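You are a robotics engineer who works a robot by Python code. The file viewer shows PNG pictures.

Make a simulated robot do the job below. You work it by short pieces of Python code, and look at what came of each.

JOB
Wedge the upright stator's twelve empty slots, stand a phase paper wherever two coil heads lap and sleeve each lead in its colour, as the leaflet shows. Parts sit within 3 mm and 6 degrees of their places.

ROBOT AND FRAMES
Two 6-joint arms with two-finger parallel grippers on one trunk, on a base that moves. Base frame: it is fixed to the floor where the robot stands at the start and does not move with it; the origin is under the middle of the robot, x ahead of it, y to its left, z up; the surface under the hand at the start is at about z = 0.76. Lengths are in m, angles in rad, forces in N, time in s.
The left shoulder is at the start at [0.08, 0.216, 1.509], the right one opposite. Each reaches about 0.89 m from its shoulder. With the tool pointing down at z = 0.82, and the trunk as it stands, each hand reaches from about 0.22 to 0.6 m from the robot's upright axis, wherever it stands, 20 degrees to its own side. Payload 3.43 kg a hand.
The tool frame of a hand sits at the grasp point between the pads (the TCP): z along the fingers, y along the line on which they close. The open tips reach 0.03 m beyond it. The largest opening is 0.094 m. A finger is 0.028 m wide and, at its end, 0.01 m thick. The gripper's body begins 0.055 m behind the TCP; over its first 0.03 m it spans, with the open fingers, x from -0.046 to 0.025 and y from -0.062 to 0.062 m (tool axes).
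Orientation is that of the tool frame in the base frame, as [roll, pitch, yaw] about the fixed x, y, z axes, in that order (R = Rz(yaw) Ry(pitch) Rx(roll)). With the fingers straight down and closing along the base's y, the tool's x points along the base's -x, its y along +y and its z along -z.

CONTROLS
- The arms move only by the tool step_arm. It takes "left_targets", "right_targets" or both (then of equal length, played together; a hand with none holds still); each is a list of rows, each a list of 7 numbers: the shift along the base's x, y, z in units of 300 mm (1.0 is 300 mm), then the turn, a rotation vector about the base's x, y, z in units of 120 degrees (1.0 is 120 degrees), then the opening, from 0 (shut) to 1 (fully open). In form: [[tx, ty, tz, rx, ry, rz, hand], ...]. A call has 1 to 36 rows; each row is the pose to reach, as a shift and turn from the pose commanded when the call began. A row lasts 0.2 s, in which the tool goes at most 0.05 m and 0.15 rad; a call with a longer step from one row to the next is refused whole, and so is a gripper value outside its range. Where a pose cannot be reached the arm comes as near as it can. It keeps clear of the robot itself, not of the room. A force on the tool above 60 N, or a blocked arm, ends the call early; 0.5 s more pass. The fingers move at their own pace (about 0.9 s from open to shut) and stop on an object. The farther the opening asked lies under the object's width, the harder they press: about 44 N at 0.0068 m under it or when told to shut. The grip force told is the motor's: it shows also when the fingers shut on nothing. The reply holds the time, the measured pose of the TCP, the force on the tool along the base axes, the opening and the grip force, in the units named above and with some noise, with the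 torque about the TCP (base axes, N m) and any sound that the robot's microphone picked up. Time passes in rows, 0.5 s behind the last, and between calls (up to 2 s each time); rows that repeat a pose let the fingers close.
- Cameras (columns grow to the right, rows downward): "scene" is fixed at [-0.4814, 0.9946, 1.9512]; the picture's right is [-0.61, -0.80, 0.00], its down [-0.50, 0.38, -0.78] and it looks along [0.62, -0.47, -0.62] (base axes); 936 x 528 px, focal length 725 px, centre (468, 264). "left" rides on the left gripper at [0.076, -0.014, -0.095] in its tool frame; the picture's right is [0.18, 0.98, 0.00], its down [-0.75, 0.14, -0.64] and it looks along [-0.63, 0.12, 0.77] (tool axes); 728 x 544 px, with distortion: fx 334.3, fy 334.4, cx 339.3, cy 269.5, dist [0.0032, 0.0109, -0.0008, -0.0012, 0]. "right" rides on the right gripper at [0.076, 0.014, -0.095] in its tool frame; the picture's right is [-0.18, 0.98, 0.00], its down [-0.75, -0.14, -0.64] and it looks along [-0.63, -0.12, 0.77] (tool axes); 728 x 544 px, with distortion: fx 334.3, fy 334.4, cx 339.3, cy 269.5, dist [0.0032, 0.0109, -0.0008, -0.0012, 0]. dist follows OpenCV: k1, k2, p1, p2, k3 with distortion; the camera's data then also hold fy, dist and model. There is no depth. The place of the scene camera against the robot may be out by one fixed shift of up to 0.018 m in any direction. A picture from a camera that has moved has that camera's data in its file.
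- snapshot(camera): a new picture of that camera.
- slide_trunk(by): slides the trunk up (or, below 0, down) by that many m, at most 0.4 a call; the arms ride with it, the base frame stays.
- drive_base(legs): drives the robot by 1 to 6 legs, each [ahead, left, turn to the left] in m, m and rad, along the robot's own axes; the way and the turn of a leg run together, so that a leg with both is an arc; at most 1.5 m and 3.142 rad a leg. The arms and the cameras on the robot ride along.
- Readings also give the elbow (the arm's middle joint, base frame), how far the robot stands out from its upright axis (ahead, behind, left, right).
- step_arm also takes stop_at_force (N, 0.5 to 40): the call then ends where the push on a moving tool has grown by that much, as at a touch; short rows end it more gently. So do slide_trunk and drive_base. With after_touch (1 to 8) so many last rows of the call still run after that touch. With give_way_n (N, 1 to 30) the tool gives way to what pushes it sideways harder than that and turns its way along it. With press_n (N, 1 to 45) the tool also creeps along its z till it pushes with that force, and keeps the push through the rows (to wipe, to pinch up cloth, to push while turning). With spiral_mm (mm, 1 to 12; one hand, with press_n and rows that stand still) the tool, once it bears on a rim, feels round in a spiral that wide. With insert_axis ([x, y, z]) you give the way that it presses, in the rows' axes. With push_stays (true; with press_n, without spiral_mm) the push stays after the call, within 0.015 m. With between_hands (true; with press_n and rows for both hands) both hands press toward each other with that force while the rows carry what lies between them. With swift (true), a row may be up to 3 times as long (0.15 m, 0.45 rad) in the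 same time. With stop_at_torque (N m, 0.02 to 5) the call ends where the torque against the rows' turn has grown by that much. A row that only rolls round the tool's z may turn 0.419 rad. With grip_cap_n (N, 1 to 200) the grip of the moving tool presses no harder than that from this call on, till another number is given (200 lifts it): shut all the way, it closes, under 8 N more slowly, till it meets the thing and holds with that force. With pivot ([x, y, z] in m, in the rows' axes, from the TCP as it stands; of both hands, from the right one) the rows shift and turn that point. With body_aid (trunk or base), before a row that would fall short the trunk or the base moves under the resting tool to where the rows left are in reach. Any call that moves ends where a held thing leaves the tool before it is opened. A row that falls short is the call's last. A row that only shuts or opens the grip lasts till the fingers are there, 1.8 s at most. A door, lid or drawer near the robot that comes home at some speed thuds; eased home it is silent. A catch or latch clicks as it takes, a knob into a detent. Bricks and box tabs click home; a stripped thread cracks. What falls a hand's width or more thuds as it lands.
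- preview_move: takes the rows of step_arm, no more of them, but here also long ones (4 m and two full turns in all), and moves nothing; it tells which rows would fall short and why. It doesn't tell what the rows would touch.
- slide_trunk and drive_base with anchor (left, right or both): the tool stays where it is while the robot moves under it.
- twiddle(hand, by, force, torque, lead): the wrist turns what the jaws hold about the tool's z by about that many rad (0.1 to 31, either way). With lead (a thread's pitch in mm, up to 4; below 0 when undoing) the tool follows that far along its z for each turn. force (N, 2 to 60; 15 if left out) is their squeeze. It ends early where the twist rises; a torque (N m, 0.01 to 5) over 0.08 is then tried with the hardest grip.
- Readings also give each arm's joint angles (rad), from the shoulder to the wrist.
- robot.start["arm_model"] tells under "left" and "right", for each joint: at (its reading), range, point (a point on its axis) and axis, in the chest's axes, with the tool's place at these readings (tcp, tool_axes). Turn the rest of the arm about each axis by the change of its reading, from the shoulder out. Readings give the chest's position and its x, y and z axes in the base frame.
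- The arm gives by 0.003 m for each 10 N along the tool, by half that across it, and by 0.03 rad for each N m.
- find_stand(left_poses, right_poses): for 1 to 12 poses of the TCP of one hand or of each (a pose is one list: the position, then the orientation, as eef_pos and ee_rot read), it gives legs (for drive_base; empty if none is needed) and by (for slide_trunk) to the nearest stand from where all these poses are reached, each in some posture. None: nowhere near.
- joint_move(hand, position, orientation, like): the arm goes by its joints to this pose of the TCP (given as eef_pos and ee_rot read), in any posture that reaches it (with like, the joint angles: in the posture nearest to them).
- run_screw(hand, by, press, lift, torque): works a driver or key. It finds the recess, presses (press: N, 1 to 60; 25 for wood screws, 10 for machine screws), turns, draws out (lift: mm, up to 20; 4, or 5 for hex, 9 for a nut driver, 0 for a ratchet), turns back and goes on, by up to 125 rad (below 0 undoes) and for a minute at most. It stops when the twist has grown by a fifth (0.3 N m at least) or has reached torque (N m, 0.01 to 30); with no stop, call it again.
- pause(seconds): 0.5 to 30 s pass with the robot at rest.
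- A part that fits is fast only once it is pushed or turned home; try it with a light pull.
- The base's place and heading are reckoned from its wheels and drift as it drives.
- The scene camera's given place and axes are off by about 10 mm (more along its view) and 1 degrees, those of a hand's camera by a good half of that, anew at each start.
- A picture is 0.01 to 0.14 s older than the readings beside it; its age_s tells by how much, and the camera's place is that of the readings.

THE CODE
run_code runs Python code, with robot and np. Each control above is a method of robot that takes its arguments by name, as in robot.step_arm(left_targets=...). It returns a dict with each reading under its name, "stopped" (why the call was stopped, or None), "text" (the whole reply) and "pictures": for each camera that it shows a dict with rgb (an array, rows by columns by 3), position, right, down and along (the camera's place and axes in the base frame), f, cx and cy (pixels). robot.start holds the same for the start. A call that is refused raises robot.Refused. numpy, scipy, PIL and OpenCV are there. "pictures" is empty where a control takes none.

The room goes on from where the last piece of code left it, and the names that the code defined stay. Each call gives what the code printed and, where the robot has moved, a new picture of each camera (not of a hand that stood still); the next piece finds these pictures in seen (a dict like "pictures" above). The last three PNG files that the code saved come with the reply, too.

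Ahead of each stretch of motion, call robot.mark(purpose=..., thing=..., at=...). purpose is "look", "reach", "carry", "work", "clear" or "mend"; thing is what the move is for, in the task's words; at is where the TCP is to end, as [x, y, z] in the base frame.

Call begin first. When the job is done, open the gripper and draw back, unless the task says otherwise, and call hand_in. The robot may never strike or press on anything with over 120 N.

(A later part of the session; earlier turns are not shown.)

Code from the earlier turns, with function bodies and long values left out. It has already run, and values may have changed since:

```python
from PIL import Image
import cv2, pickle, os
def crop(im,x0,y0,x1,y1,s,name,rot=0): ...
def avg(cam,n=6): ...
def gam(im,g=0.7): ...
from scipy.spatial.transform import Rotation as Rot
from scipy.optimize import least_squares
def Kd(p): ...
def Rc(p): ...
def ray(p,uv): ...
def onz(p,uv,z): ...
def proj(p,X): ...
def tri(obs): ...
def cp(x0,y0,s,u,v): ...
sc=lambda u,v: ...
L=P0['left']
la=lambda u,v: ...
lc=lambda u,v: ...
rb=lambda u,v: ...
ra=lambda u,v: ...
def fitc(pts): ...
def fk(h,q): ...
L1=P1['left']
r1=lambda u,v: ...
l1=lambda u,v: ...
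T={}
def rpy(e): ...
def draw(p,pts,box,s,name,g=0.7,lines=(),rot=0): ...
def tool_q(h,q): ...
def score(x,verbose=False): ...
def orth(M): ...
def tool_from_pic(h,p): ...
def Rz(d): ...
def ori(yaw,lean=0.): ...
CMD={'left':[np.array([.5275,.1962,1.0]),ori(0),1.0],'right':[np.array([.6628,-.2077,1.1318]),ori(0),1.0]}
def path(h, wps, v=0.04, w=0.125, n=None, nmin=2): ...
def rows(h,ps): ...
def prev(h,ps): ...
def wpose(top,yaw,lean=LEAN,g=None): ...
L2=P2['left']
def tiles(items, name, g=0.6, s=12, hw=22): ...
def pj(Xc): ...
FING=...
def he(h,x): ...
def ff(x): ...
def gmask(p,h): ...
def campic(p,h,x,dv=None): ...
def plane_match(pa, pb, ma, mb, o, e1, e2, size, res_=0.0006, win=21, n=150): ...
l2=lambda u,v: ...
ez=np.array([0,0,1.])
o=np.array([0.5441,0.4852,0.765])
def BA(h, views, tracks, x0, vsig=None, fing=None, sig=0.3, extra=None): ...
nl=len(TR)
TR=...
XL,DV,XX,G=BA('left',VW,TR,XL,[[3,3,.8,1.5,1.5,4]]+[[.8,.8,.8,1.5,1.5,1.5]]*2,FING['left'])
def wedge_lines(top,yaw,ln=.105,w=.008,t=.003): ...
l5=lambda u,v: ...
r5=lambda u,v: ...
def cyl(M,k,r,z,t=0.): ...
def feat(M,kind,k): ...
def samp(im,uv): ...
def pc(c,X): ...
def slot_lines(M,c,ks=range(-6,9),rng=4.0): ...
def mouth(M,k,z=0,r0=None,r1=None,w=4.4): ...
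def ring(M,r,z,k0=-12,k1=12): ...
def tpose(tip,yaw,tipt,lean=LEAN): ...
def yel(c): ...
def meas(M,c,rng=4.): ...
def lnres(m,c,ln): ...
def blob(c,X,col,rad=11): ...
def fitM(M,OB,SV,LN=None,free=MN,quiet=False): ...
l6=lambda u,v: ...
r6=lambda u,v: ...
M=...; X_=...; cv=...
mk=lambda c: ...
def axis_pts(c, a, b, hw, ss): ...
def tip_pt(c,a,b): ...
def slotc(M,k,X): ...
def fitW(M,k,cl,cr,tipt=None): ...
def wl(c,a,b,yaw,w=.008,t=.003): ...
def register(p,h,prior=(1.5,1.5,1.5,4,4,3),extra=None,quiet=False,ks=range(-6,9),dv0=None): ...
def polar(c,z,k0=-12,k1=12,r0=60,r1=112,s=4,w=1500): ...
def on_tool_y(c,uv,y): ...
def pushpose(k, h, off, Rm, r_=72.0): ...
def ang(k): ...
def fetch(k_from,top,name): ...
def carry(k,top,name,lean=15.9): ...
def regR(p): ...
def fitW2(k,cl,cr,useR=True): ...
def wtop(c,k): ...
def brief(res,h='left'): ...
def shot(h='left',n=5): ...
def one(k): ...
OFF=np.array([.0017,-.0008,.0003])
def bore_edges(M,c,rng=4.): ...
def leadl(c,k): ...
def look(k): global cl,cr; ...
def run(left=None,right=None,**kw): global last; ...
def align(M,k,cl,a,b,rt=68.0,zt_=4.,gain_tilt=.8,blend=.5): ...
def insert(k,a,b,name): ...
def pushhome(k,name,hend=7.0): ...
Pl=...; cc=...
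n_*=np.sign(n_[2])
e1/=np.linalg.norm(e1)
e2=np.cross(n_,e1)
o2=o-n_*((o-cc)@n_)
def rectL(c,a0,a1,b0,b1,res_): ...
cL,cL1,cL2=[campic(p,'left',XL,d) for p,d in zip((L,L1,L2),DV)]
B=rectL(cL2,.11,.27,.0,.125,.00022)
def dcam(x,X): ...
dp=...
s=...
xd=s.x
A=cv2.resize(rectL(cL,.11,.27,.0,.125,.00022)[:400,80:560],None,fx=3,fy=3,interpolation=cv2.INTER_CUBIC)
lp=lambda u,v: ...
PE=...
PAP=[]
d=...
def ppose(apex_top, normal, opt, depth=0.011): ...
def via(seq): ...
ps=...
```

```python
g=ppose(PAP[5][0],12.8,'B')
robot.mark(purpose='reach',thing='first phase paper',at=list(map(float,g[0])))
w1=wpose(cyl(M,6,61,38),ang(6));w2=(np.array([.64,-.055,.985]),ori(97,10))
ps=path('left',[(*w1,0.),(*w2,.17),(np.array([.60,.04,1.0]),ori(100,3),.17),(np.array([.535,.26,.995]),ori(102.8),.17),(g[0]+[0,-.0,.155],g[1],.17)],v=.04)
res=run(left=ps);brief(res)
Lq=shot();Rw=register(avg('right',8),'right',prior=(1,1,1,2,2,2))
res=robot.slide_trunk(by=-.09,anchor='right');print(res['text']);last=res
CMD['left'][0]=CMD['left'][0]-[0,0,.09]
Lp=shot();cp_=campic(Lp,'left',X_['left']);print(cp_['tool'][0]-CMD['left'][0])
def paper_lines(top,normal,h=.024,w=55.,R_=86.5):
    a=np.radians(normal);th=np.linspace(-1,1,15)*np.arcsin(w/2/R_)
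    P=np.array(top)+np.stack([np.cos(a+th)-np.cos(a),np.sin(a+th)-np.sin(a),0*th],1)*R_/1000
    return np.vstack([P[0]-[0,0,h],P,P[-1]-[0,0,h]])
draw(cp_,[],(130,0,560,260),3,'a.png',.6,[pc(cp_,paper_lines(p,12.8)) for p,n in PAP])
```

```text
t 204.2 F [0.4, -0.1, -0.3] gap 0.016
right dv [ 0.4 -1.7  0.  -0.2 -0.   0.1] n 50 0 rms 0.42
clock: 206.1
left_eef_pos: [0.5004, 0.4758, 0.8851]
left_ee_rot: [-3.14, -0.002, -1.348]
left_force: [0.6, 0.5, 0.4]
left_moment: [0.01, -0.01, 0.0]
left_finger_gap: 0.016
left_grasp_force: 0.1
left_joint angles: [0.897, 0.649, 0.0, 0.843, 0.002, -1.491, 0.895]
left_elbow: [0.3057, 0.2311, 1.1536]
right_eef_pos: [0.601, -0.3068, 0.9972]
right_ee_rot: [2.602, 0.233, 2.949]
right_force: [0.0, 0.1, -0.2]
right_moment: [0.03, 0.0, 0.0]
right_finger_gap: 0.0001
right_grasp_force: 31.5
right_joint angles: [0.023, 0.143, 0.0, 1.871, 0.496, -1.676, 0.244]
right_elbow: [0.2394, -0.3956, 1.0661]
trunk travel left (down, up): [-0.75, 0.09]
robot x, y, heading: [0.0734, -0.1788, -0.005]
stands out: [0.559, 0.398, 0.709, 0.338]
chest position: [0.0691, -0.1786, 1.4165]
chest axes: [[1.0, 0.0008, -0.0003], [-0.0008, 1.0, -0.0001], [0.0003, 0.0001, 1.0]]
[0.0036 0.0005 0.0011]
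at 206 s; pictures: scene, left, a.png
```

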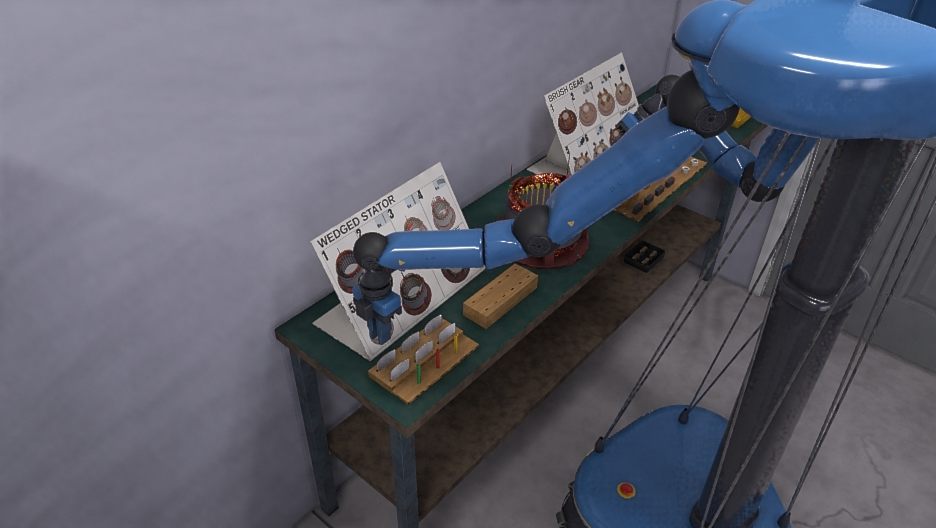

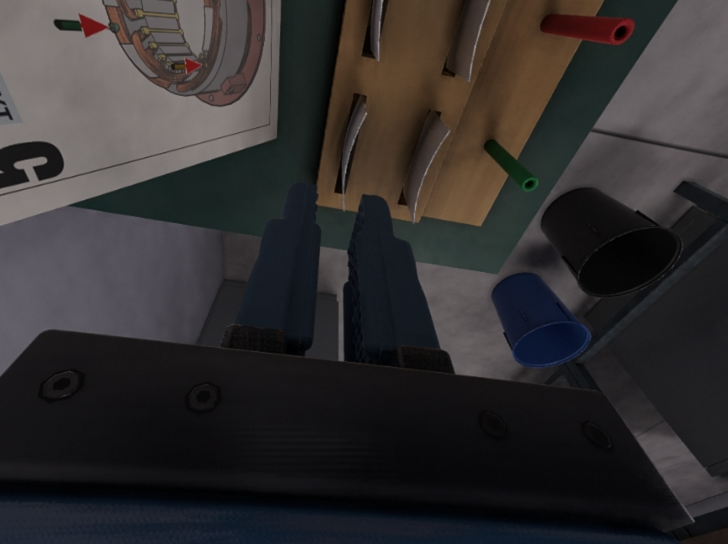

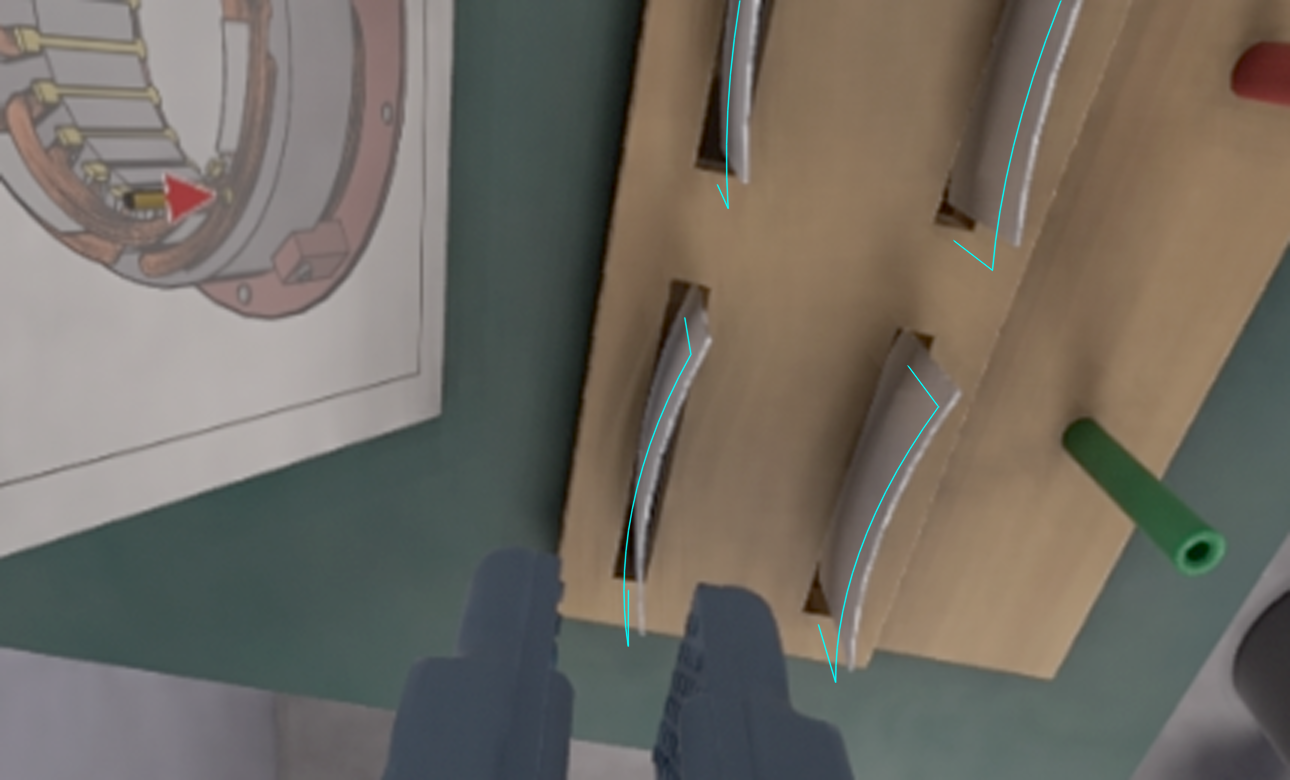

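```python
lq=lambda u,v:cp(130,0,3,u,v)
cq=campic(Lq,'left',X_['left'])
Image.fromarray(gam(Lq['rgb'],.6)[0:230,130:560]).resize((1290,690),Image.BICUBIC).save('a.png')
TR2=[[(0,la(869,696)),(3,lq(708,341))],[(0,la(1110,683)),(1,lp(1418,257)),(3,lq(642,632))],[(0,la(888,498)),(3,lq(958,393))],[(0,la(1155,485)),(3,lq(852,668))],
 [(0,la(774,694)),(1,lp(1225,267)),(3,lq(745,181))],[(0,la(785,497)),(1,lp(1283,149)),(3,lq(1017,244))],[(0,la(1001,273)),(3,lq(1199,552))],[(0,la(653,287)),(1,lp(1314,8)),(3,(621,31.5))],
 [(0,la(1239,87)),(3,lq(1052,679))],[(0,la(1120,708)),(1,(685.5,139.5)),(3,lq(559,613))],[(0,la(1193,380)),(3,lq(866,668))],[(1,(622,167)),(2,l2(1364,479)),(3,lq(441,414))],[(0,la(310,298)),(1,lp(1113,21.5))],
 [(0,la(201,713)),(1,lp(909,279))],[(0,la(446,700)),(1,lp(1040,272))],[(0,la(421,507)),(1,lp(1075,159)),(2,l2(1357,361))]]
XLb,DVb,XXb,Gb=BA('left',[L,L1,L2,Lp],TR+[[(i,u) for i,u in t] for t in TR2],XL,[[3,3,.8,1.5,1.5,4]]+[[.8,.8,.8,1.5,1.5,1.5]]*2+[[1.2,1.2,1,2.5,2.5,2.5]],FING['left'])
print(XXb[len(TR):]);cpb=campic(Lp,'left',XLb,DVb[3]);print(cpb['tool'][0]-CMD['left'][0])
```

```text
x [-6.26  3.45  6.17  3.34 12.98  0.34 -0.39  0.87 -0.1 ] sd [0.52 0.37 0.94 2.17 2.89 1.96 0.12 0.21 0.69] rms 0.11942912051365567 
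fing [-0.5 -0.1  0.1 -0.  -0.1 -0.1  0.2 -0.3  0.6 -0.  -0.2  0.1  0.   0.3] 
 [[ 1.6 -1.8 -0.7  0.2  1.5 -2.1]
 [ 0.4 -0.5  0.6 -0.3  0.1  0.4]
 [-0.3  0.4  0.3  0.6 -1.2  0.7]
 [-0.1  0.8 -0.2  0.2 -0.9 -1.7]]
[[0.4982 0.4457 0.804 ]
 [0.4864 0.4981 0.8021]
 [0.4573 0.4366 0.8039]
 [0.4454 0.4887 0.8028]
 [0.5025 0.4245 0.8025]
 [0.4614 0.4155 0.8029]
 [0.4143 0.4393 0.8217]
 [0.4271 0.3806 0.8218]
 [0.3824 0.4886 0.7662]
 [0.4998 0.5134 0.7779]
 [0.4298 0.4994 0.7758]
 [0.5356 0.4889 0.7616]
 [0.4398 0.322  0.8215]
 [0.5306 0.2984 0.8015]
 [0.5183 0.3525 0.7993]
 [0.4775 0.3428 0.8012]]
[0.0035 0.0013 0.0009]
at 206 s; pictures: a.png
```

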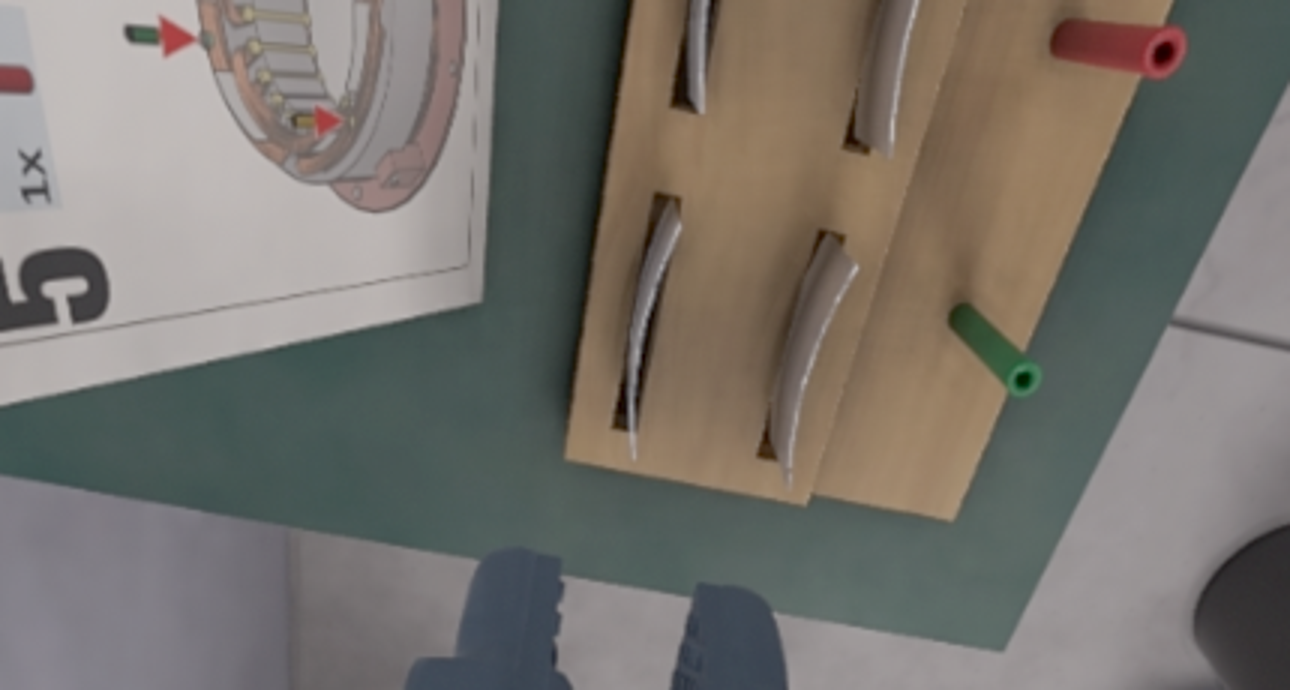

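```python
dq=lambda u,v:((u+.5)/3-.5+80,(v+.5)/3-.5)
pp_=[(.5,+1,dq(684,201)),(.5,-1,dq(950,268)),(4.5,-1,dq(498,252)),(4.5,+1,dq(308,415)),(12.5,-1,dq(468,872)),(12.5,1,dq(728,932)),(16.5,-1,dq(903,890)),(20.5,1,dq(1082,372))]
def fd(x):
    xx=np.r_[x[:2],1000/max(x[2],1e-3),x[3:6]];rb_,zb,rp,zp,ha,dk=x[6:]
    o_=[dcam(xx,cyl(M,k,rb_,zb))-u for k,u in((6.5,(125,306)),(12.5,(264,506)),(18.5,(506,390)))]+[dcam(xx,a)-u for a,u in dp[3:]]+[dcam(xx,cyl(M,k+dk+s_*ha,rp,zp))-u for k,s_,u in pp_]
    return np.concatenate(o_)
s=least_squares(fd,[3.61,.93,.5,1.7,316,268,111,-118,86.5,45,1.2,0],loss='soft_l1');print(s.x,s.fun.round(0),np.sqrt(np.diag(np.linalg.pinv(s.jac.T@s.jac))).round(2))
```

```text
code50:8: RuntimeWarning: invalid value encountered in sqrt
  s=least_squares(fd,[3.61,.93,.5,1.7,316,268,111,-118,86.5,45,1.2,0],loss='soft_l1');print(s.x,s.fun.round(0),np.sqrt(np.diag(np.linalg.pinv(s.jac.T@s.jac))).round(2))
[   3.6191    0.9351  -17.5045    1.6911  315.5346  268.2555  116.9964 -110.2539   88.2053   48.0917    1.1932    0.0174] [-1.  2.  0. -3.  1.  0.  0. -0.  1. -4. -2. -3.  2.  1. -1.  0. -0.  1. -1.  2. -0.  2.  2.  1.  3. -3. -0. -1. -2. -1. -1.  0. -3. -1. -0.  3. -0. -0.  1.
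 -0.  0. -2. -1.  1.  1. -1.  3.  0.  0.  1.] [0.   0.01  nan 0.01 0.33 0.83 0.85 1.42 0.71 1.04 0.01 0.02]
at 206 s; pictures: none, as the robot has not moved
```

```python
PAP=[np.array(x+(.803,)) for x in[(.4885,.3173),(.4720,.3904),(.4555,.4636),(.5295,.3265),(.5130,.3996),(.4965,.4728)]]
TOFF=np.array([.0033,.0010,.0007])
g=ppose(PAP[5]-TOFF,12.7,'B')
res=run(left=path('left',[(g[0]+[0,0,.03],g[1],.17),(*g,.17)],v=.02));brief(res)
Lg=shot();c=campic(Lg,'left',X_['left'])
def tcam(p):
    # camera in the tool frame
    q=dict(p);cc_,Rm=he('left',X_['left']);q['position']=cc_;q['right'],q['down'],q['along']=Rm.T;return q
def paper_tool(opt,dx=0.,dy=0.,ztop=.019,h=.037,w=53.7,R_=86.5):
    sg=-1 if opt=='B' else 1;th=np.linspace(-1,1,21)*np.arcsin(w/2/R_)
    top=np.stack([R_*np.sin(th)/1000+dx,sg*(.0006+R_*(np.cos(th)-1)/1000)+dy,0*th+ztop],1)
    return np.vstack([top,(top+[0,0,h])[::-1],top[:1]])
draw(tcam(Lg),[],(260,90,440,310),5,'a.png',.6,[pc(tcam(Lg),paper_tool('B',h=.026))])
```

```text
t 207.8 F [-0.5, -0.5, -0.2] gap 0.016 trunk [-0.75, 0.09]
at 208 s; pictures: scene, left, a.png
```

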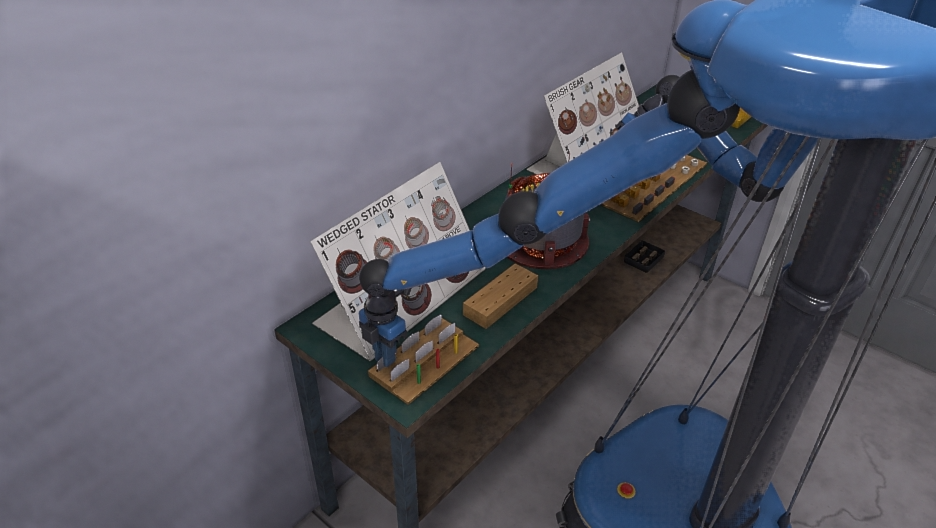

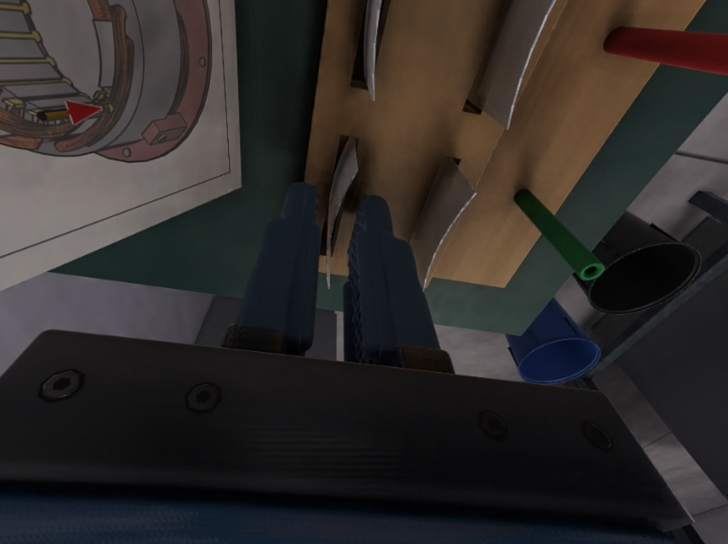

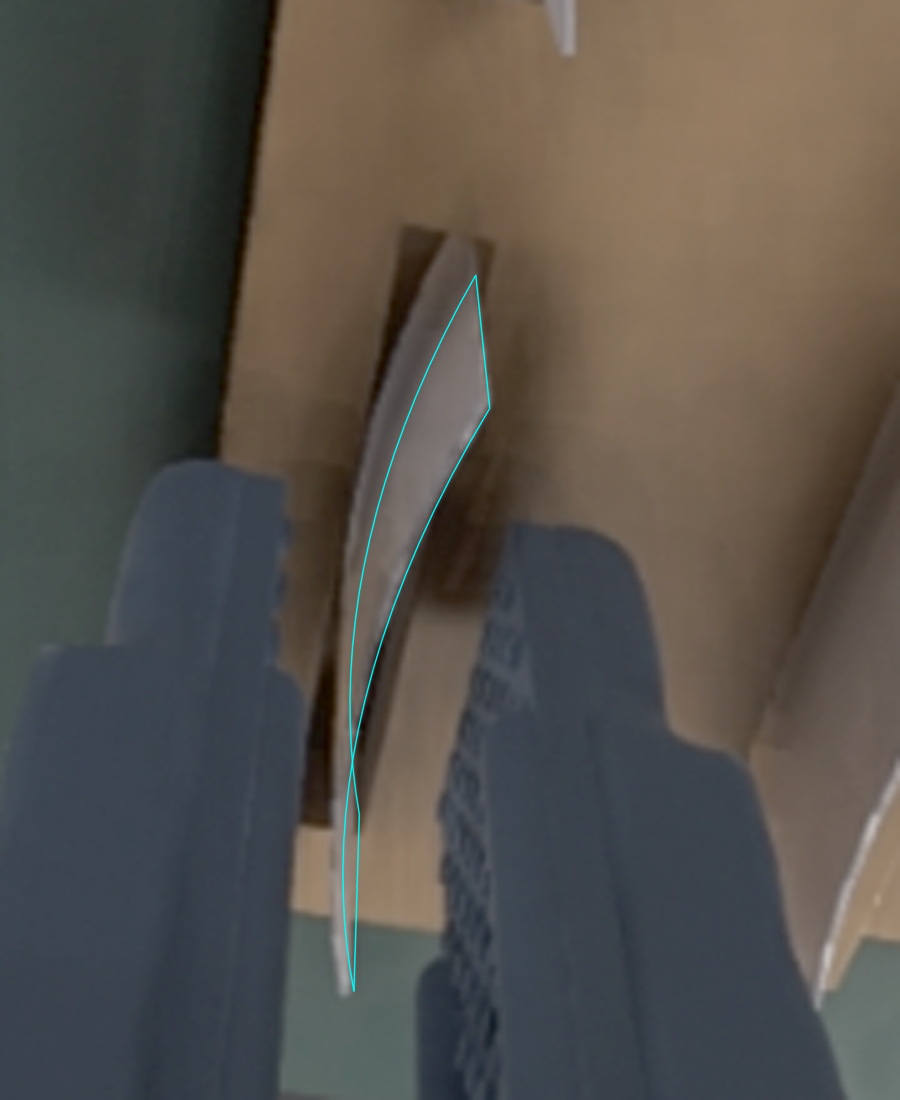

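```python
res=run(left=[(CMD['left'][0],CMD['left'][1],0.)]);brief(res);print(res['left_grasp_force'])
Lh=shot()
def yawof(Rm): return np.degrees(np.arctan2(-Rm[1,0],-Rm[0,0]))
def carry_paper(k,opt,y1,name,hb=36.,zc=.99):
    p0,R0,_=CMD['left'];y0=yawof(R0);ym=lambda f:ori(y0+(y1-y0)*f)
    hv=ppose(cyl(M,k,86.5,hb+37)-OFF,ang(k),opt);assert np.abs(hv[1]-ori(y1)).max()<1e-3
    mid=np.array([.605,.14,zc-.025]);d=mid-p0;d[2]=0
    inner=cyl(M,k,55,0);inner[2]=zc
    wp=[(p0+[0,0,.03],R0,0.),(p0+d*.12+[0,0,.075],ym(.02),0.),(mid,ym(.45),0.),(np.array([.64,-.02,zc]),ym(.75),0.)]
    if np.linalg.norm(hv[0][:2]-wp[-1][0][:2])>.08: wp.append((inner,ym(.97),0.))
    wp+=[(hv[0]+[0,0,.008],hv[1],0.),(*hv,0.)]
    ps=path('left',wp,v=.038)
    tx=robot.preview_move(left_targets=rows('left',ps[:36]))['text'];assert tx.startswith('every'),tx
    robot.mark(purpose='carry',thing=name,at=list(map(float,hv[0])))
    ps=ps+[(*hv,0.)];assert len(ps)<=36
    res=run(left=ps);brief(res);assert not res['stopped']
draw(tcam(Lh),[],(260,90,440,310),4,'a.png',.6,[pc(tcam(Lh),paper_tool('B',h=.026))])
carry_paper(-3.5,'B',ang(-3.5)+90,'first phase paper')
Lv=shot(n=8);cl=register(Lv,'left');Rv=avg('right',6);cr=register(Rv,'right',prior=(1.5,1.5,1.5,3,3,3))
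print((cl['tool'][0]-CMD['left'][0])*1000)
def allw(c): return [wtop(c,k) for k in range(24) if pc(c,cyl(M,k,68,11))[1]>-20]
draw(cl,[],(250,0,620,300),4,'b.png',.6,allw(cl)+[pc(tcam(Lv),paper_tool('B')),pc(cl,ring(M,86.5,28,-5.5,-1.5))])
crop(gam(Rv['rgb']),380,110,600,290,4,'c.png')
```

```text
t 208.5 F [0.8, -0.1, 0.1] gap 0.0013 trunk [-0.75, 0.09]
44.3
t 213.5 F [-0.5, 0.3, 0.0] gap 0.0012 trunk [-0.75, 0.09]
left dv [-0.3  0.6  0.7  1.3  2.7 -1.7] n 72 1 rms 0.28
right dv [-0.4  0.   0.   0.2  0.3  1. ] n 50 0 rms 0.19
[1.2377 1.1002 0.4762]
at 213 s; pictures: scene, left, a.png, b.png, c.png
```

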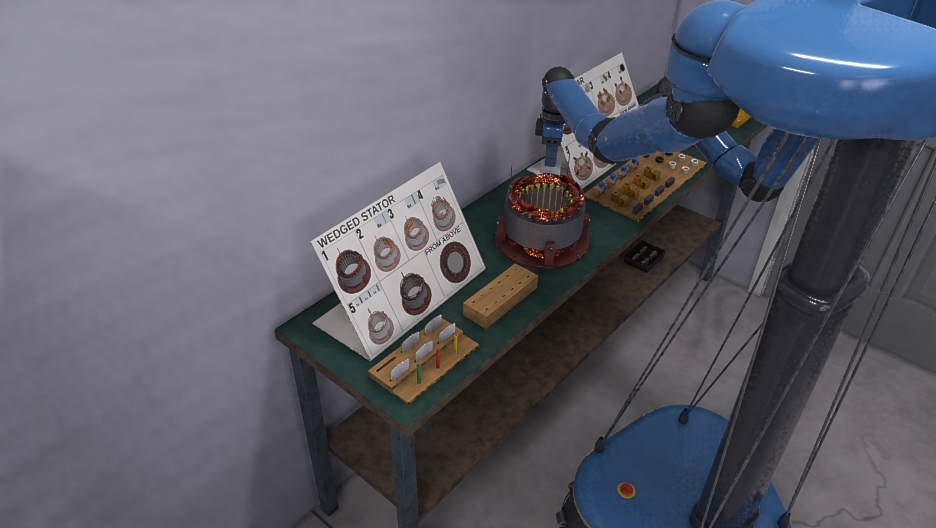

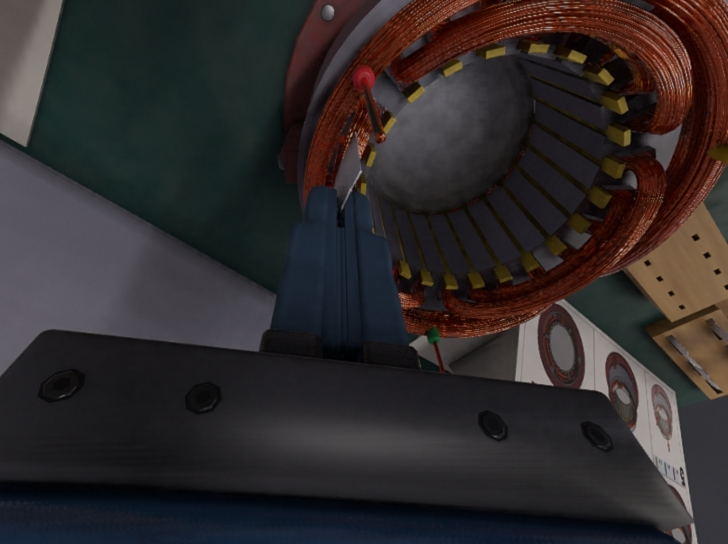

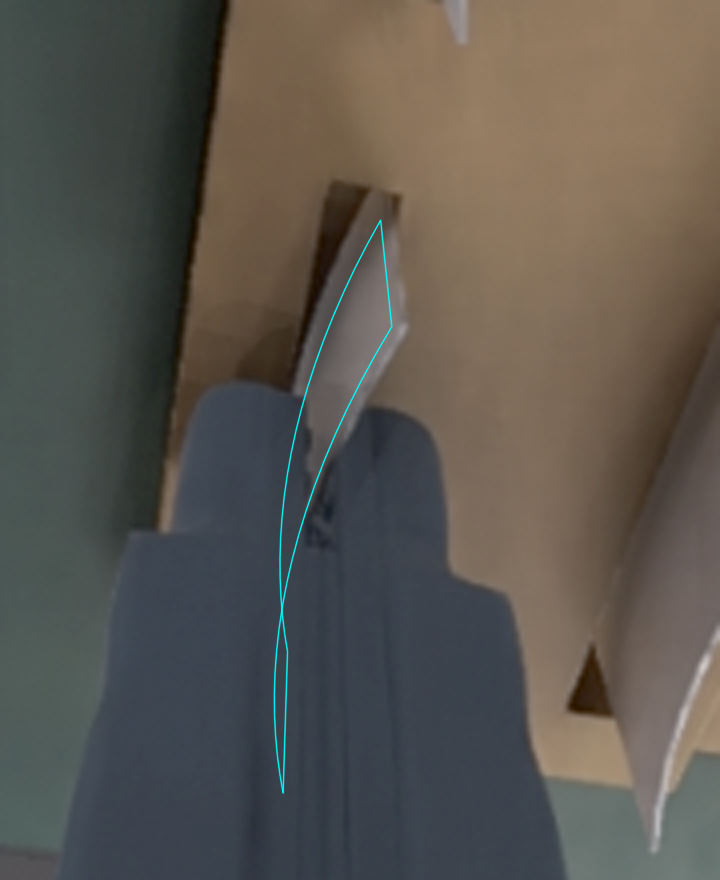

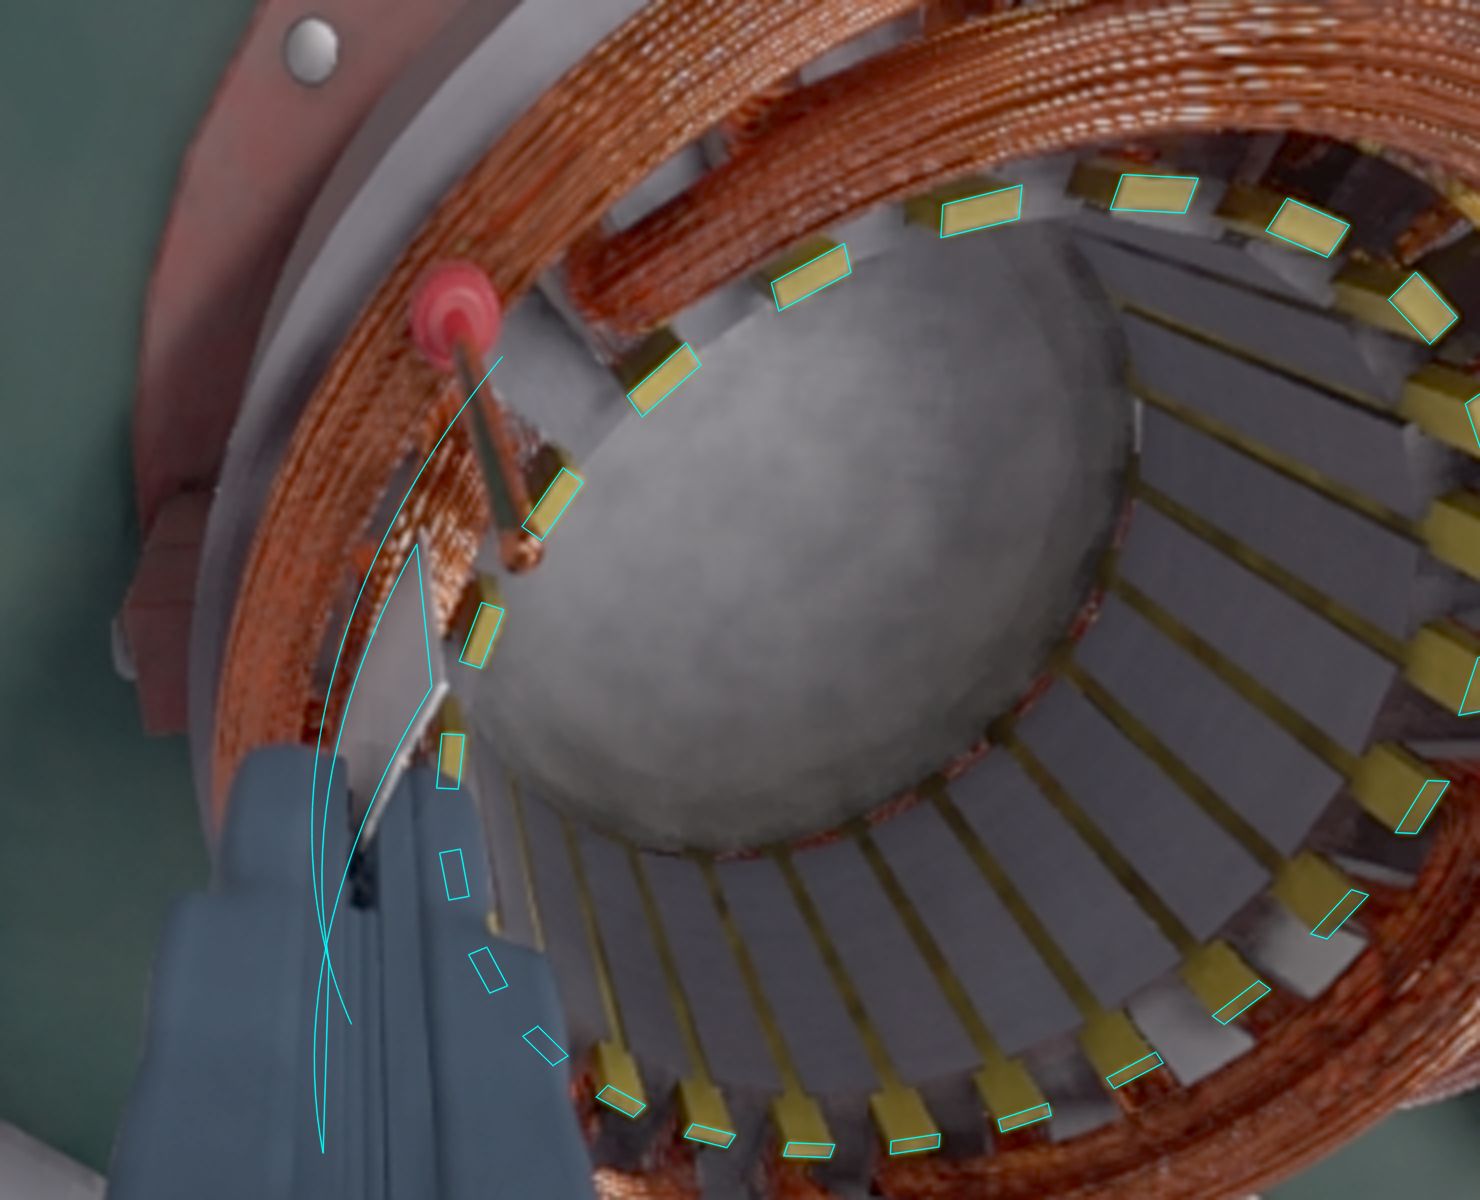

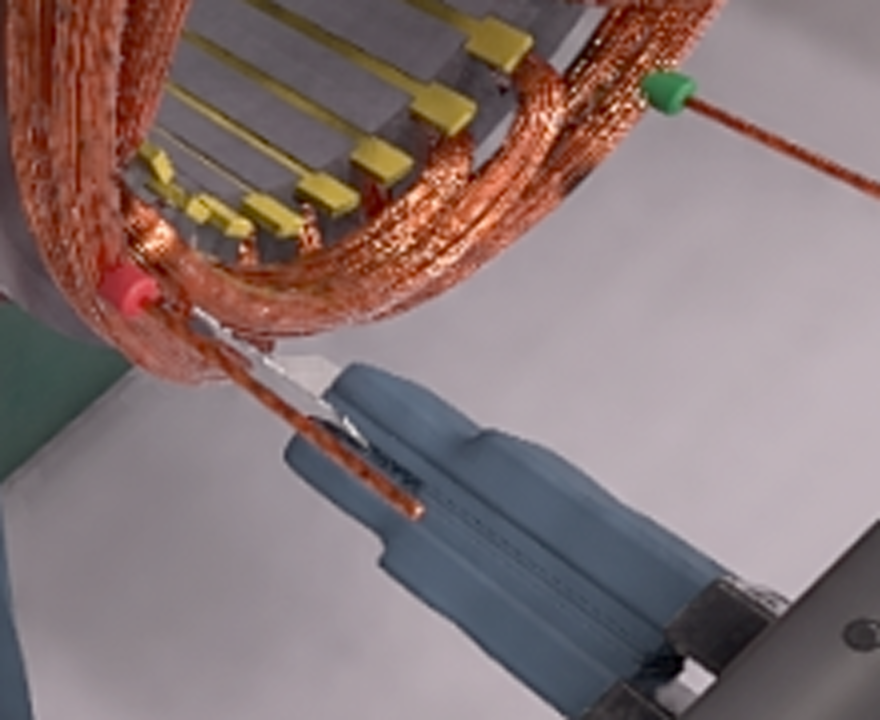

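```python
lv=lambda u,v:cp(250,0,4,u,v)
def ppts(opt,x,th,zf,R_=86.5):
    # x: dx,dy (mm), yaw, roll (mrad), h ; th in -1..1 along the paper, zf 0 top .. 1 bottom
    sg=-1 if opt=='B' else 1;th=np.asarray(th,float)*np.arcsin(53.7/2/R_);zf=np.asarray(zf,float)
    P=np.stack(np.broadcast_arrays(R_*np.sin(th),sg*R_*(np.cos(th)-1),zf*x[4]),-1)/1000
    return P@Rot.from_rotvec([x[3]/1000,0,x[2]/1000]).as_matrix().T+[x[0]/1000,x[1]/1000,.019]
tc=tcam(Lv)
def fp(x):
    o_=[(pc(tc,ppts('B',x,1,0))-lv(445,684))/.4,(pc(tc,ppts('B',x,1,1))-lv(423,528))/.7]
    for zf,u in((0,lv(368,835)),(0,lv(402,765)),(1,lv(338,730)),(1,lv(372,630))):
        Q=pc(tc,ppts('B',x,np.linspace(-.5,1,300),zf));o_.append([np.interp(u[1],Q[::-1,1],Q[::-1,0])-u[0]])
    return np.r_[np.concatenate(o_),x[0]/2,x[1]/1,x[2]/20,x[3]/20,(x[4]-38)/3]
s=least_squares(fp,[0,0,0,0,38.]);print(s.x,s.fun.round(1));xp=s.x
def lapc(k,c,opt,x):
    t,Rm=c['tool'];out=[]
    for th,zf in((1,1),(0,1),(-1,1),(0,0)):
        q=slotc(M,k,t+Rm@ppts(opt,x,th,zf));out.append((np.hypot(q[0],q[1]),q[1],q[2]))
    return np.array(out)
print(lapc(-3.5,cl,'B',xp).round(1))
Image.fromarray(np.vstack([polar(cl,z,-9,0,72,104,8,1200) for z in(24,)]+[polar(cv['R1'],24,-9,0,72,104,8,1200)])).save('a.png')
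```

```text
[ 0.4394  0.2034 11.4344 10.5145 41.1558] [ 0.1 -0.  -0.4  0.2  0.  -0.6  0.7  0.2  0.2  0.2  0.6  0.5  1.1]
[[ 84.  -26.3  32. ]
 [ 84.5   0.5  32. ]
 [ 85.1  27.4  32. ]
 [ 84.    0.5  73.2]]
at 213 s; pictures: a.png
```

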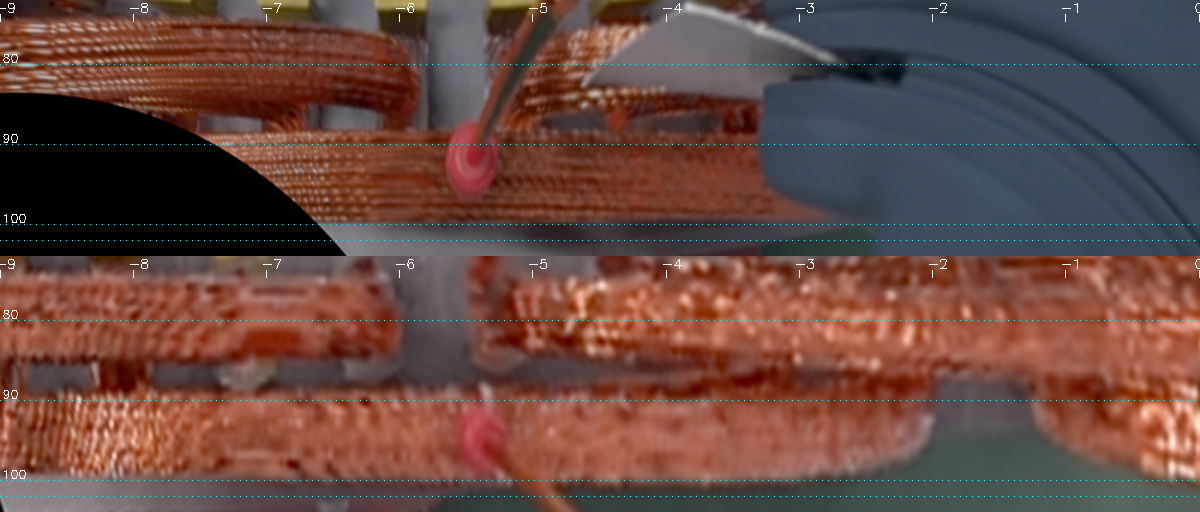

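```python
k=-3.5;er=cyl(M,k,1000,0)-cyl(M,k,0,0);et=np.cross(ez,er)
p=CMD['left'][0]+er*.0018-et*.0003;Rm=CMD['left'][1]
robot.mark(purpose='work',thing='first phase paper into the lap',at=list(map(float,p-[0,0,.026])))
res=run(left=[(p-[0,0,z/1000],Rm,0.) for z in(0,2,6,10,14,18,22,25,25)],stop_at_force=7);brief(res);print(res['left_moment'])
Lv=shot(n=6);cl=register(Lv,'left');print(lapc(k,cl,'B',xp).round(1))
draw(cl,[],(270,60,450,260),5,'a.png',.6,[pc(tcam(Lv),ppts('B',xp,[0,.5,1,1,.5,0],[0,0,0,1,1,1]))])
crop(gam(avg('right')['rgb']),390,130,540,260,6,'b.png')
```

```text
t 215.4 F [-1.2, -0.3, -0.5] gap 0.0012 trunk [-0.75, 0.09]
[0.01, 0.03, -0.01]
left dv [-0.   1.  -1.1  1.7  2.9 -0.7] n 72 2 rms 1.59
[[ 86.7 -26.6   5.3]
 [ 87.2   0.2   5.4]
 [ 87.6  27.1   5.3]
 [ 86.8   0.2  46.5]]
at 215 s; pictures: scene, left, a.png, b.png
```

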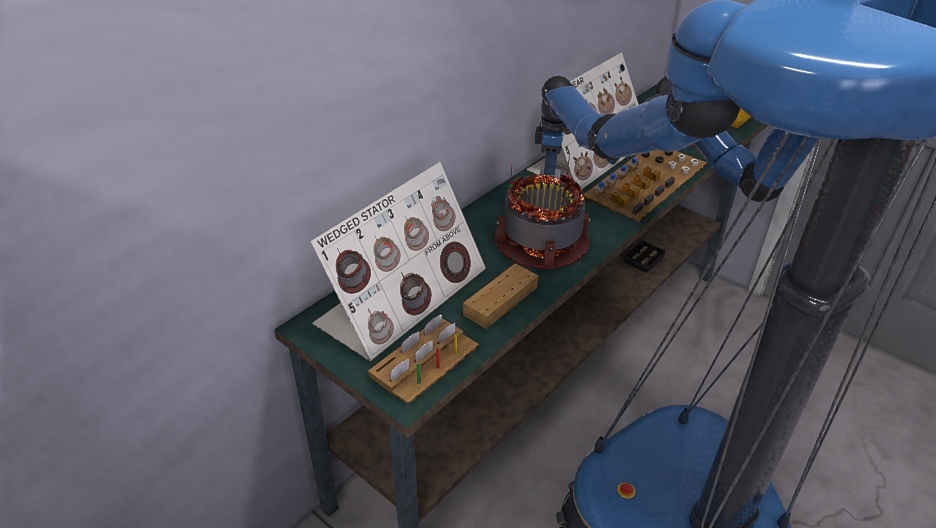

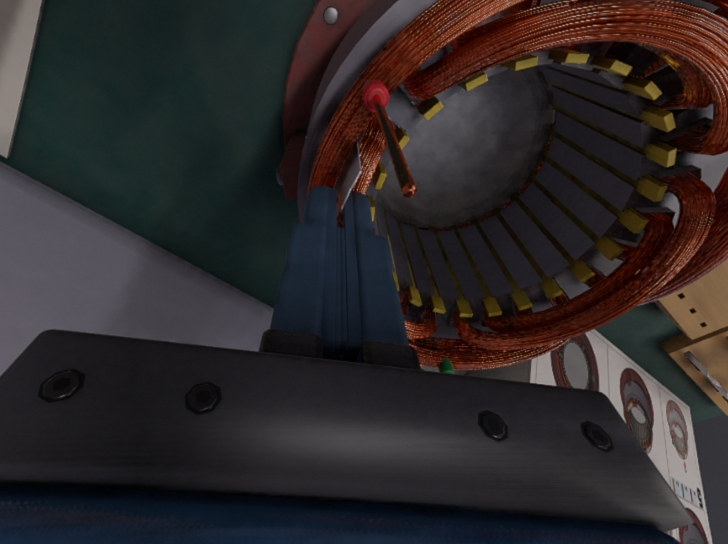

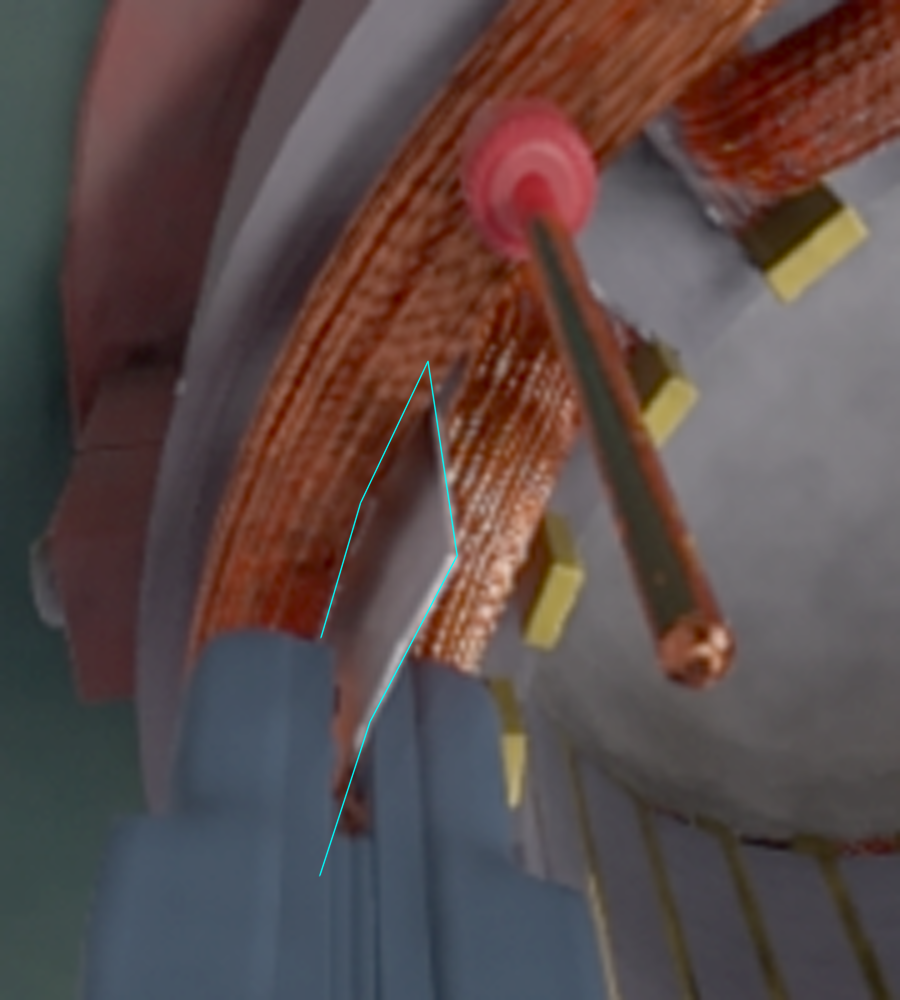

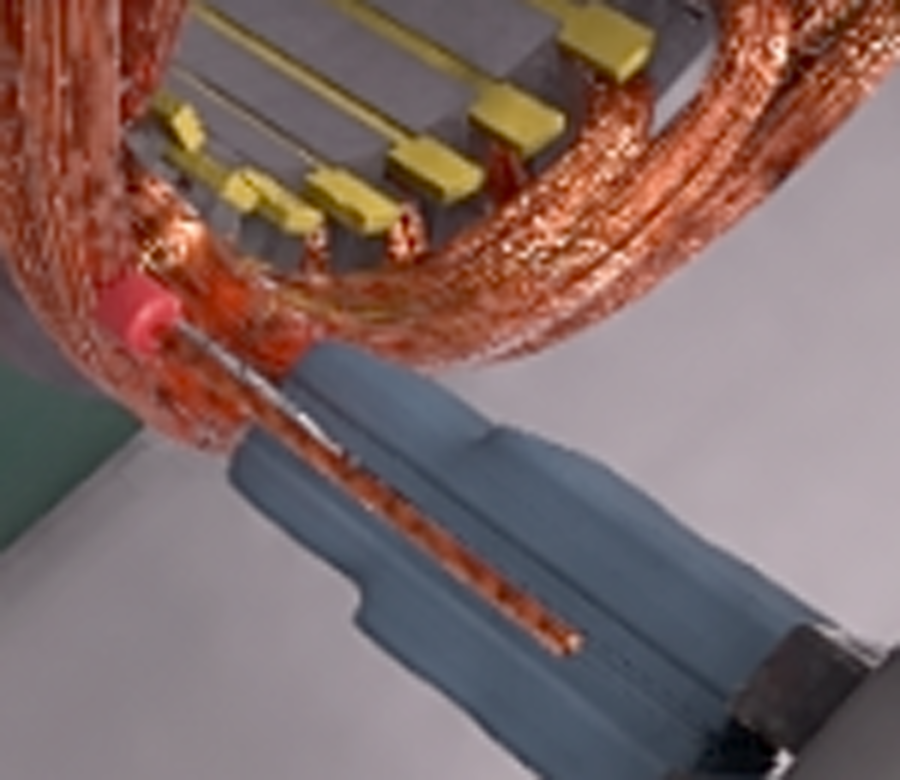

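```python
p=CMD['left'][0].copy()
res=run(left=[(p-[0,0,z/1000],Rm,0.) for z in np.arange(1.5,8.1,1.3)],stop_at_force=3);brief(res);print(res['left_moment'],CMD['left'][0]-p)
Lv=shot(n=6);cl=register(Lv,'left');print(lapc(k,cl,'B',xp).round(1))
draw(cl,[],(270,60,450,260),4,'a.png',.6,[pc(tcam(Lv),ppts('B',xp,[0,.5,1,1,.5,0],[0,0,0,1,1,1]))])
crop(gam(avg('right')['rgb']),390,130,540,260,6,'b.png')
```

```text
t 216.8 F [-0.6, 0.1, -0.4] gap 0.0012 trunk [-0.75, 0.09] stopped in row 5 (left hand): the force on the tool changed by as much as was asked; the commanded pose now lies on the row's line, as far along as the tool got
[0.01, 0.01, -0.01] [ 0.      0.     -0.0024]
left dv [-0.5  1.2  0.9  3.8  0.6 -1.4] n 72 2 rms 0.25
[[ 86.6 -26.3   4.9]
 [ 87.2   0.5   5. ]
 [ 87.7  27.4   5. ]
 [ 86.8   0.4  46.2]]
at 217 s; pictures: scene, a.png, b.png
```

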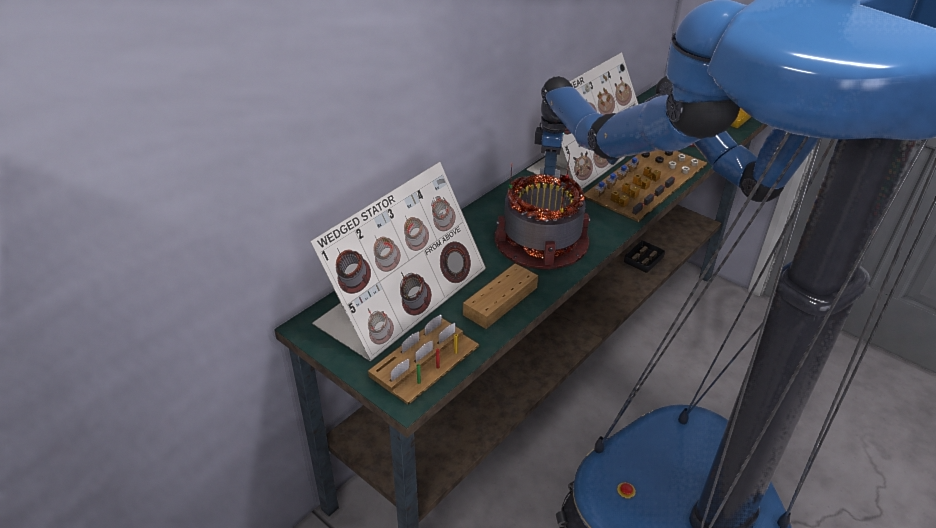

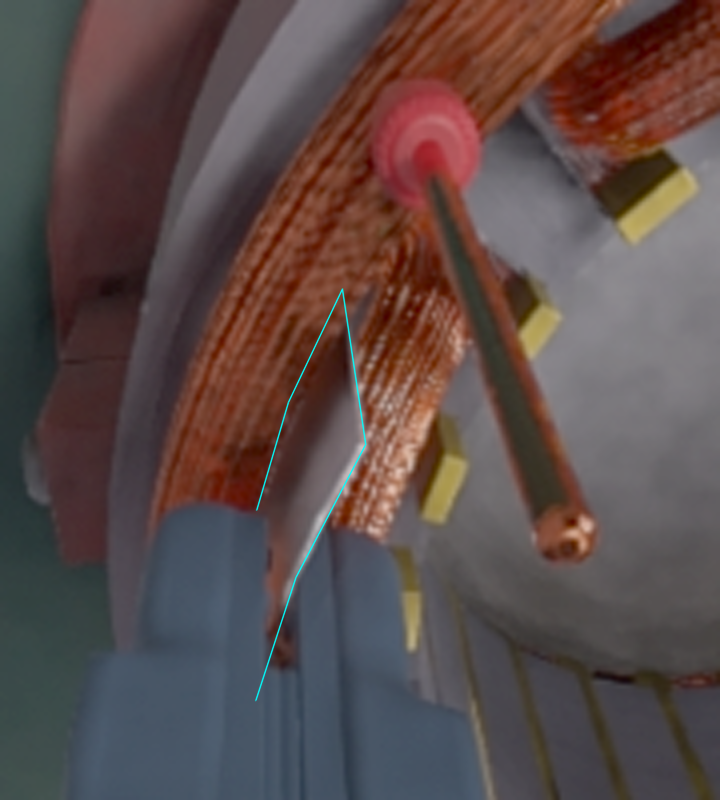

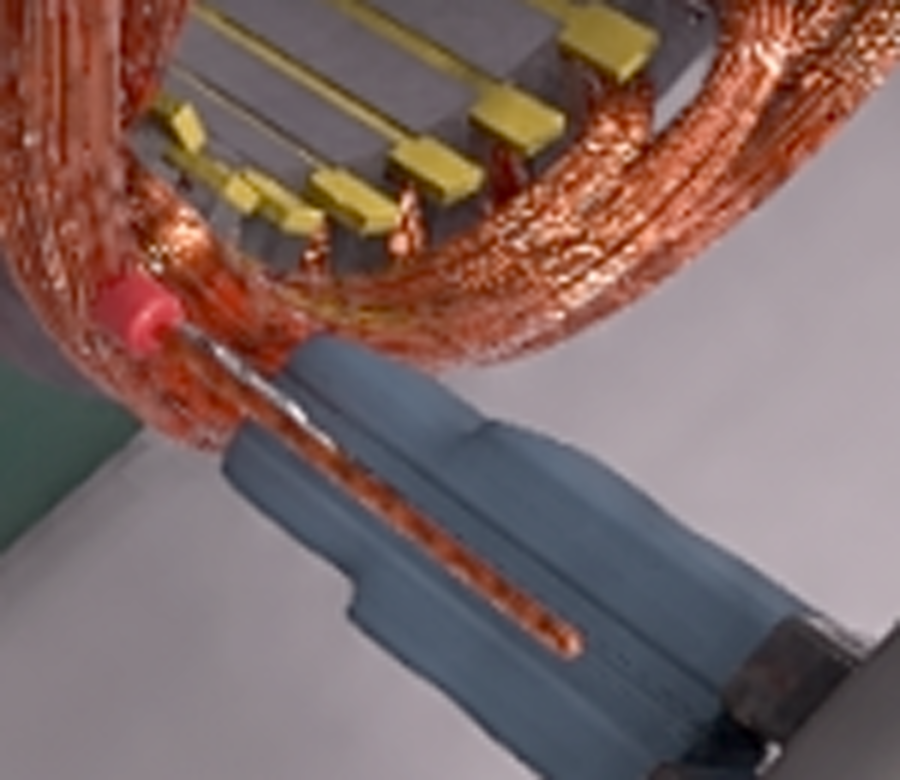

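```python
p=CMD['left'][0].copy()
res=run(left=[(p-[0,0,z/1000],Rm,0.) for z in (2,4,5,5,5)],stop_at_force=14);brief(res);print(res['left_moment'],CMD['left'][0]-p)
Lv=shot(n=6);cl=register(Lv,'left');print(lapc(k,cl,'B',xp).round(1))
draw(cl,[],(270,60,450,260),4,'a.png',.6,[pc(tcam(Lv),ppts('B',xp,[0,.5,1,1,.5,0],[0,0,0,1,1,1]))])
```

```text
t 218.0 F [-2.2, 0.8, 10.0] gap 0.0012 trunk [-0.75, 0.09]
[0.06, 0.13, 0.03] [ 0.     0.    -0.005]
left dv [-0.6  1.4 -2.   2.1  0.2 -2.1] n 72 2 rms 0.6
[[ 86.6 -26.4   2. ]
 [ 87.2   0.4   2.1]
 [ 87.7  27.3   2. ]
 [ 86.7   0.4  43.2]]
at 218 s; pictures: scene, a.png
```

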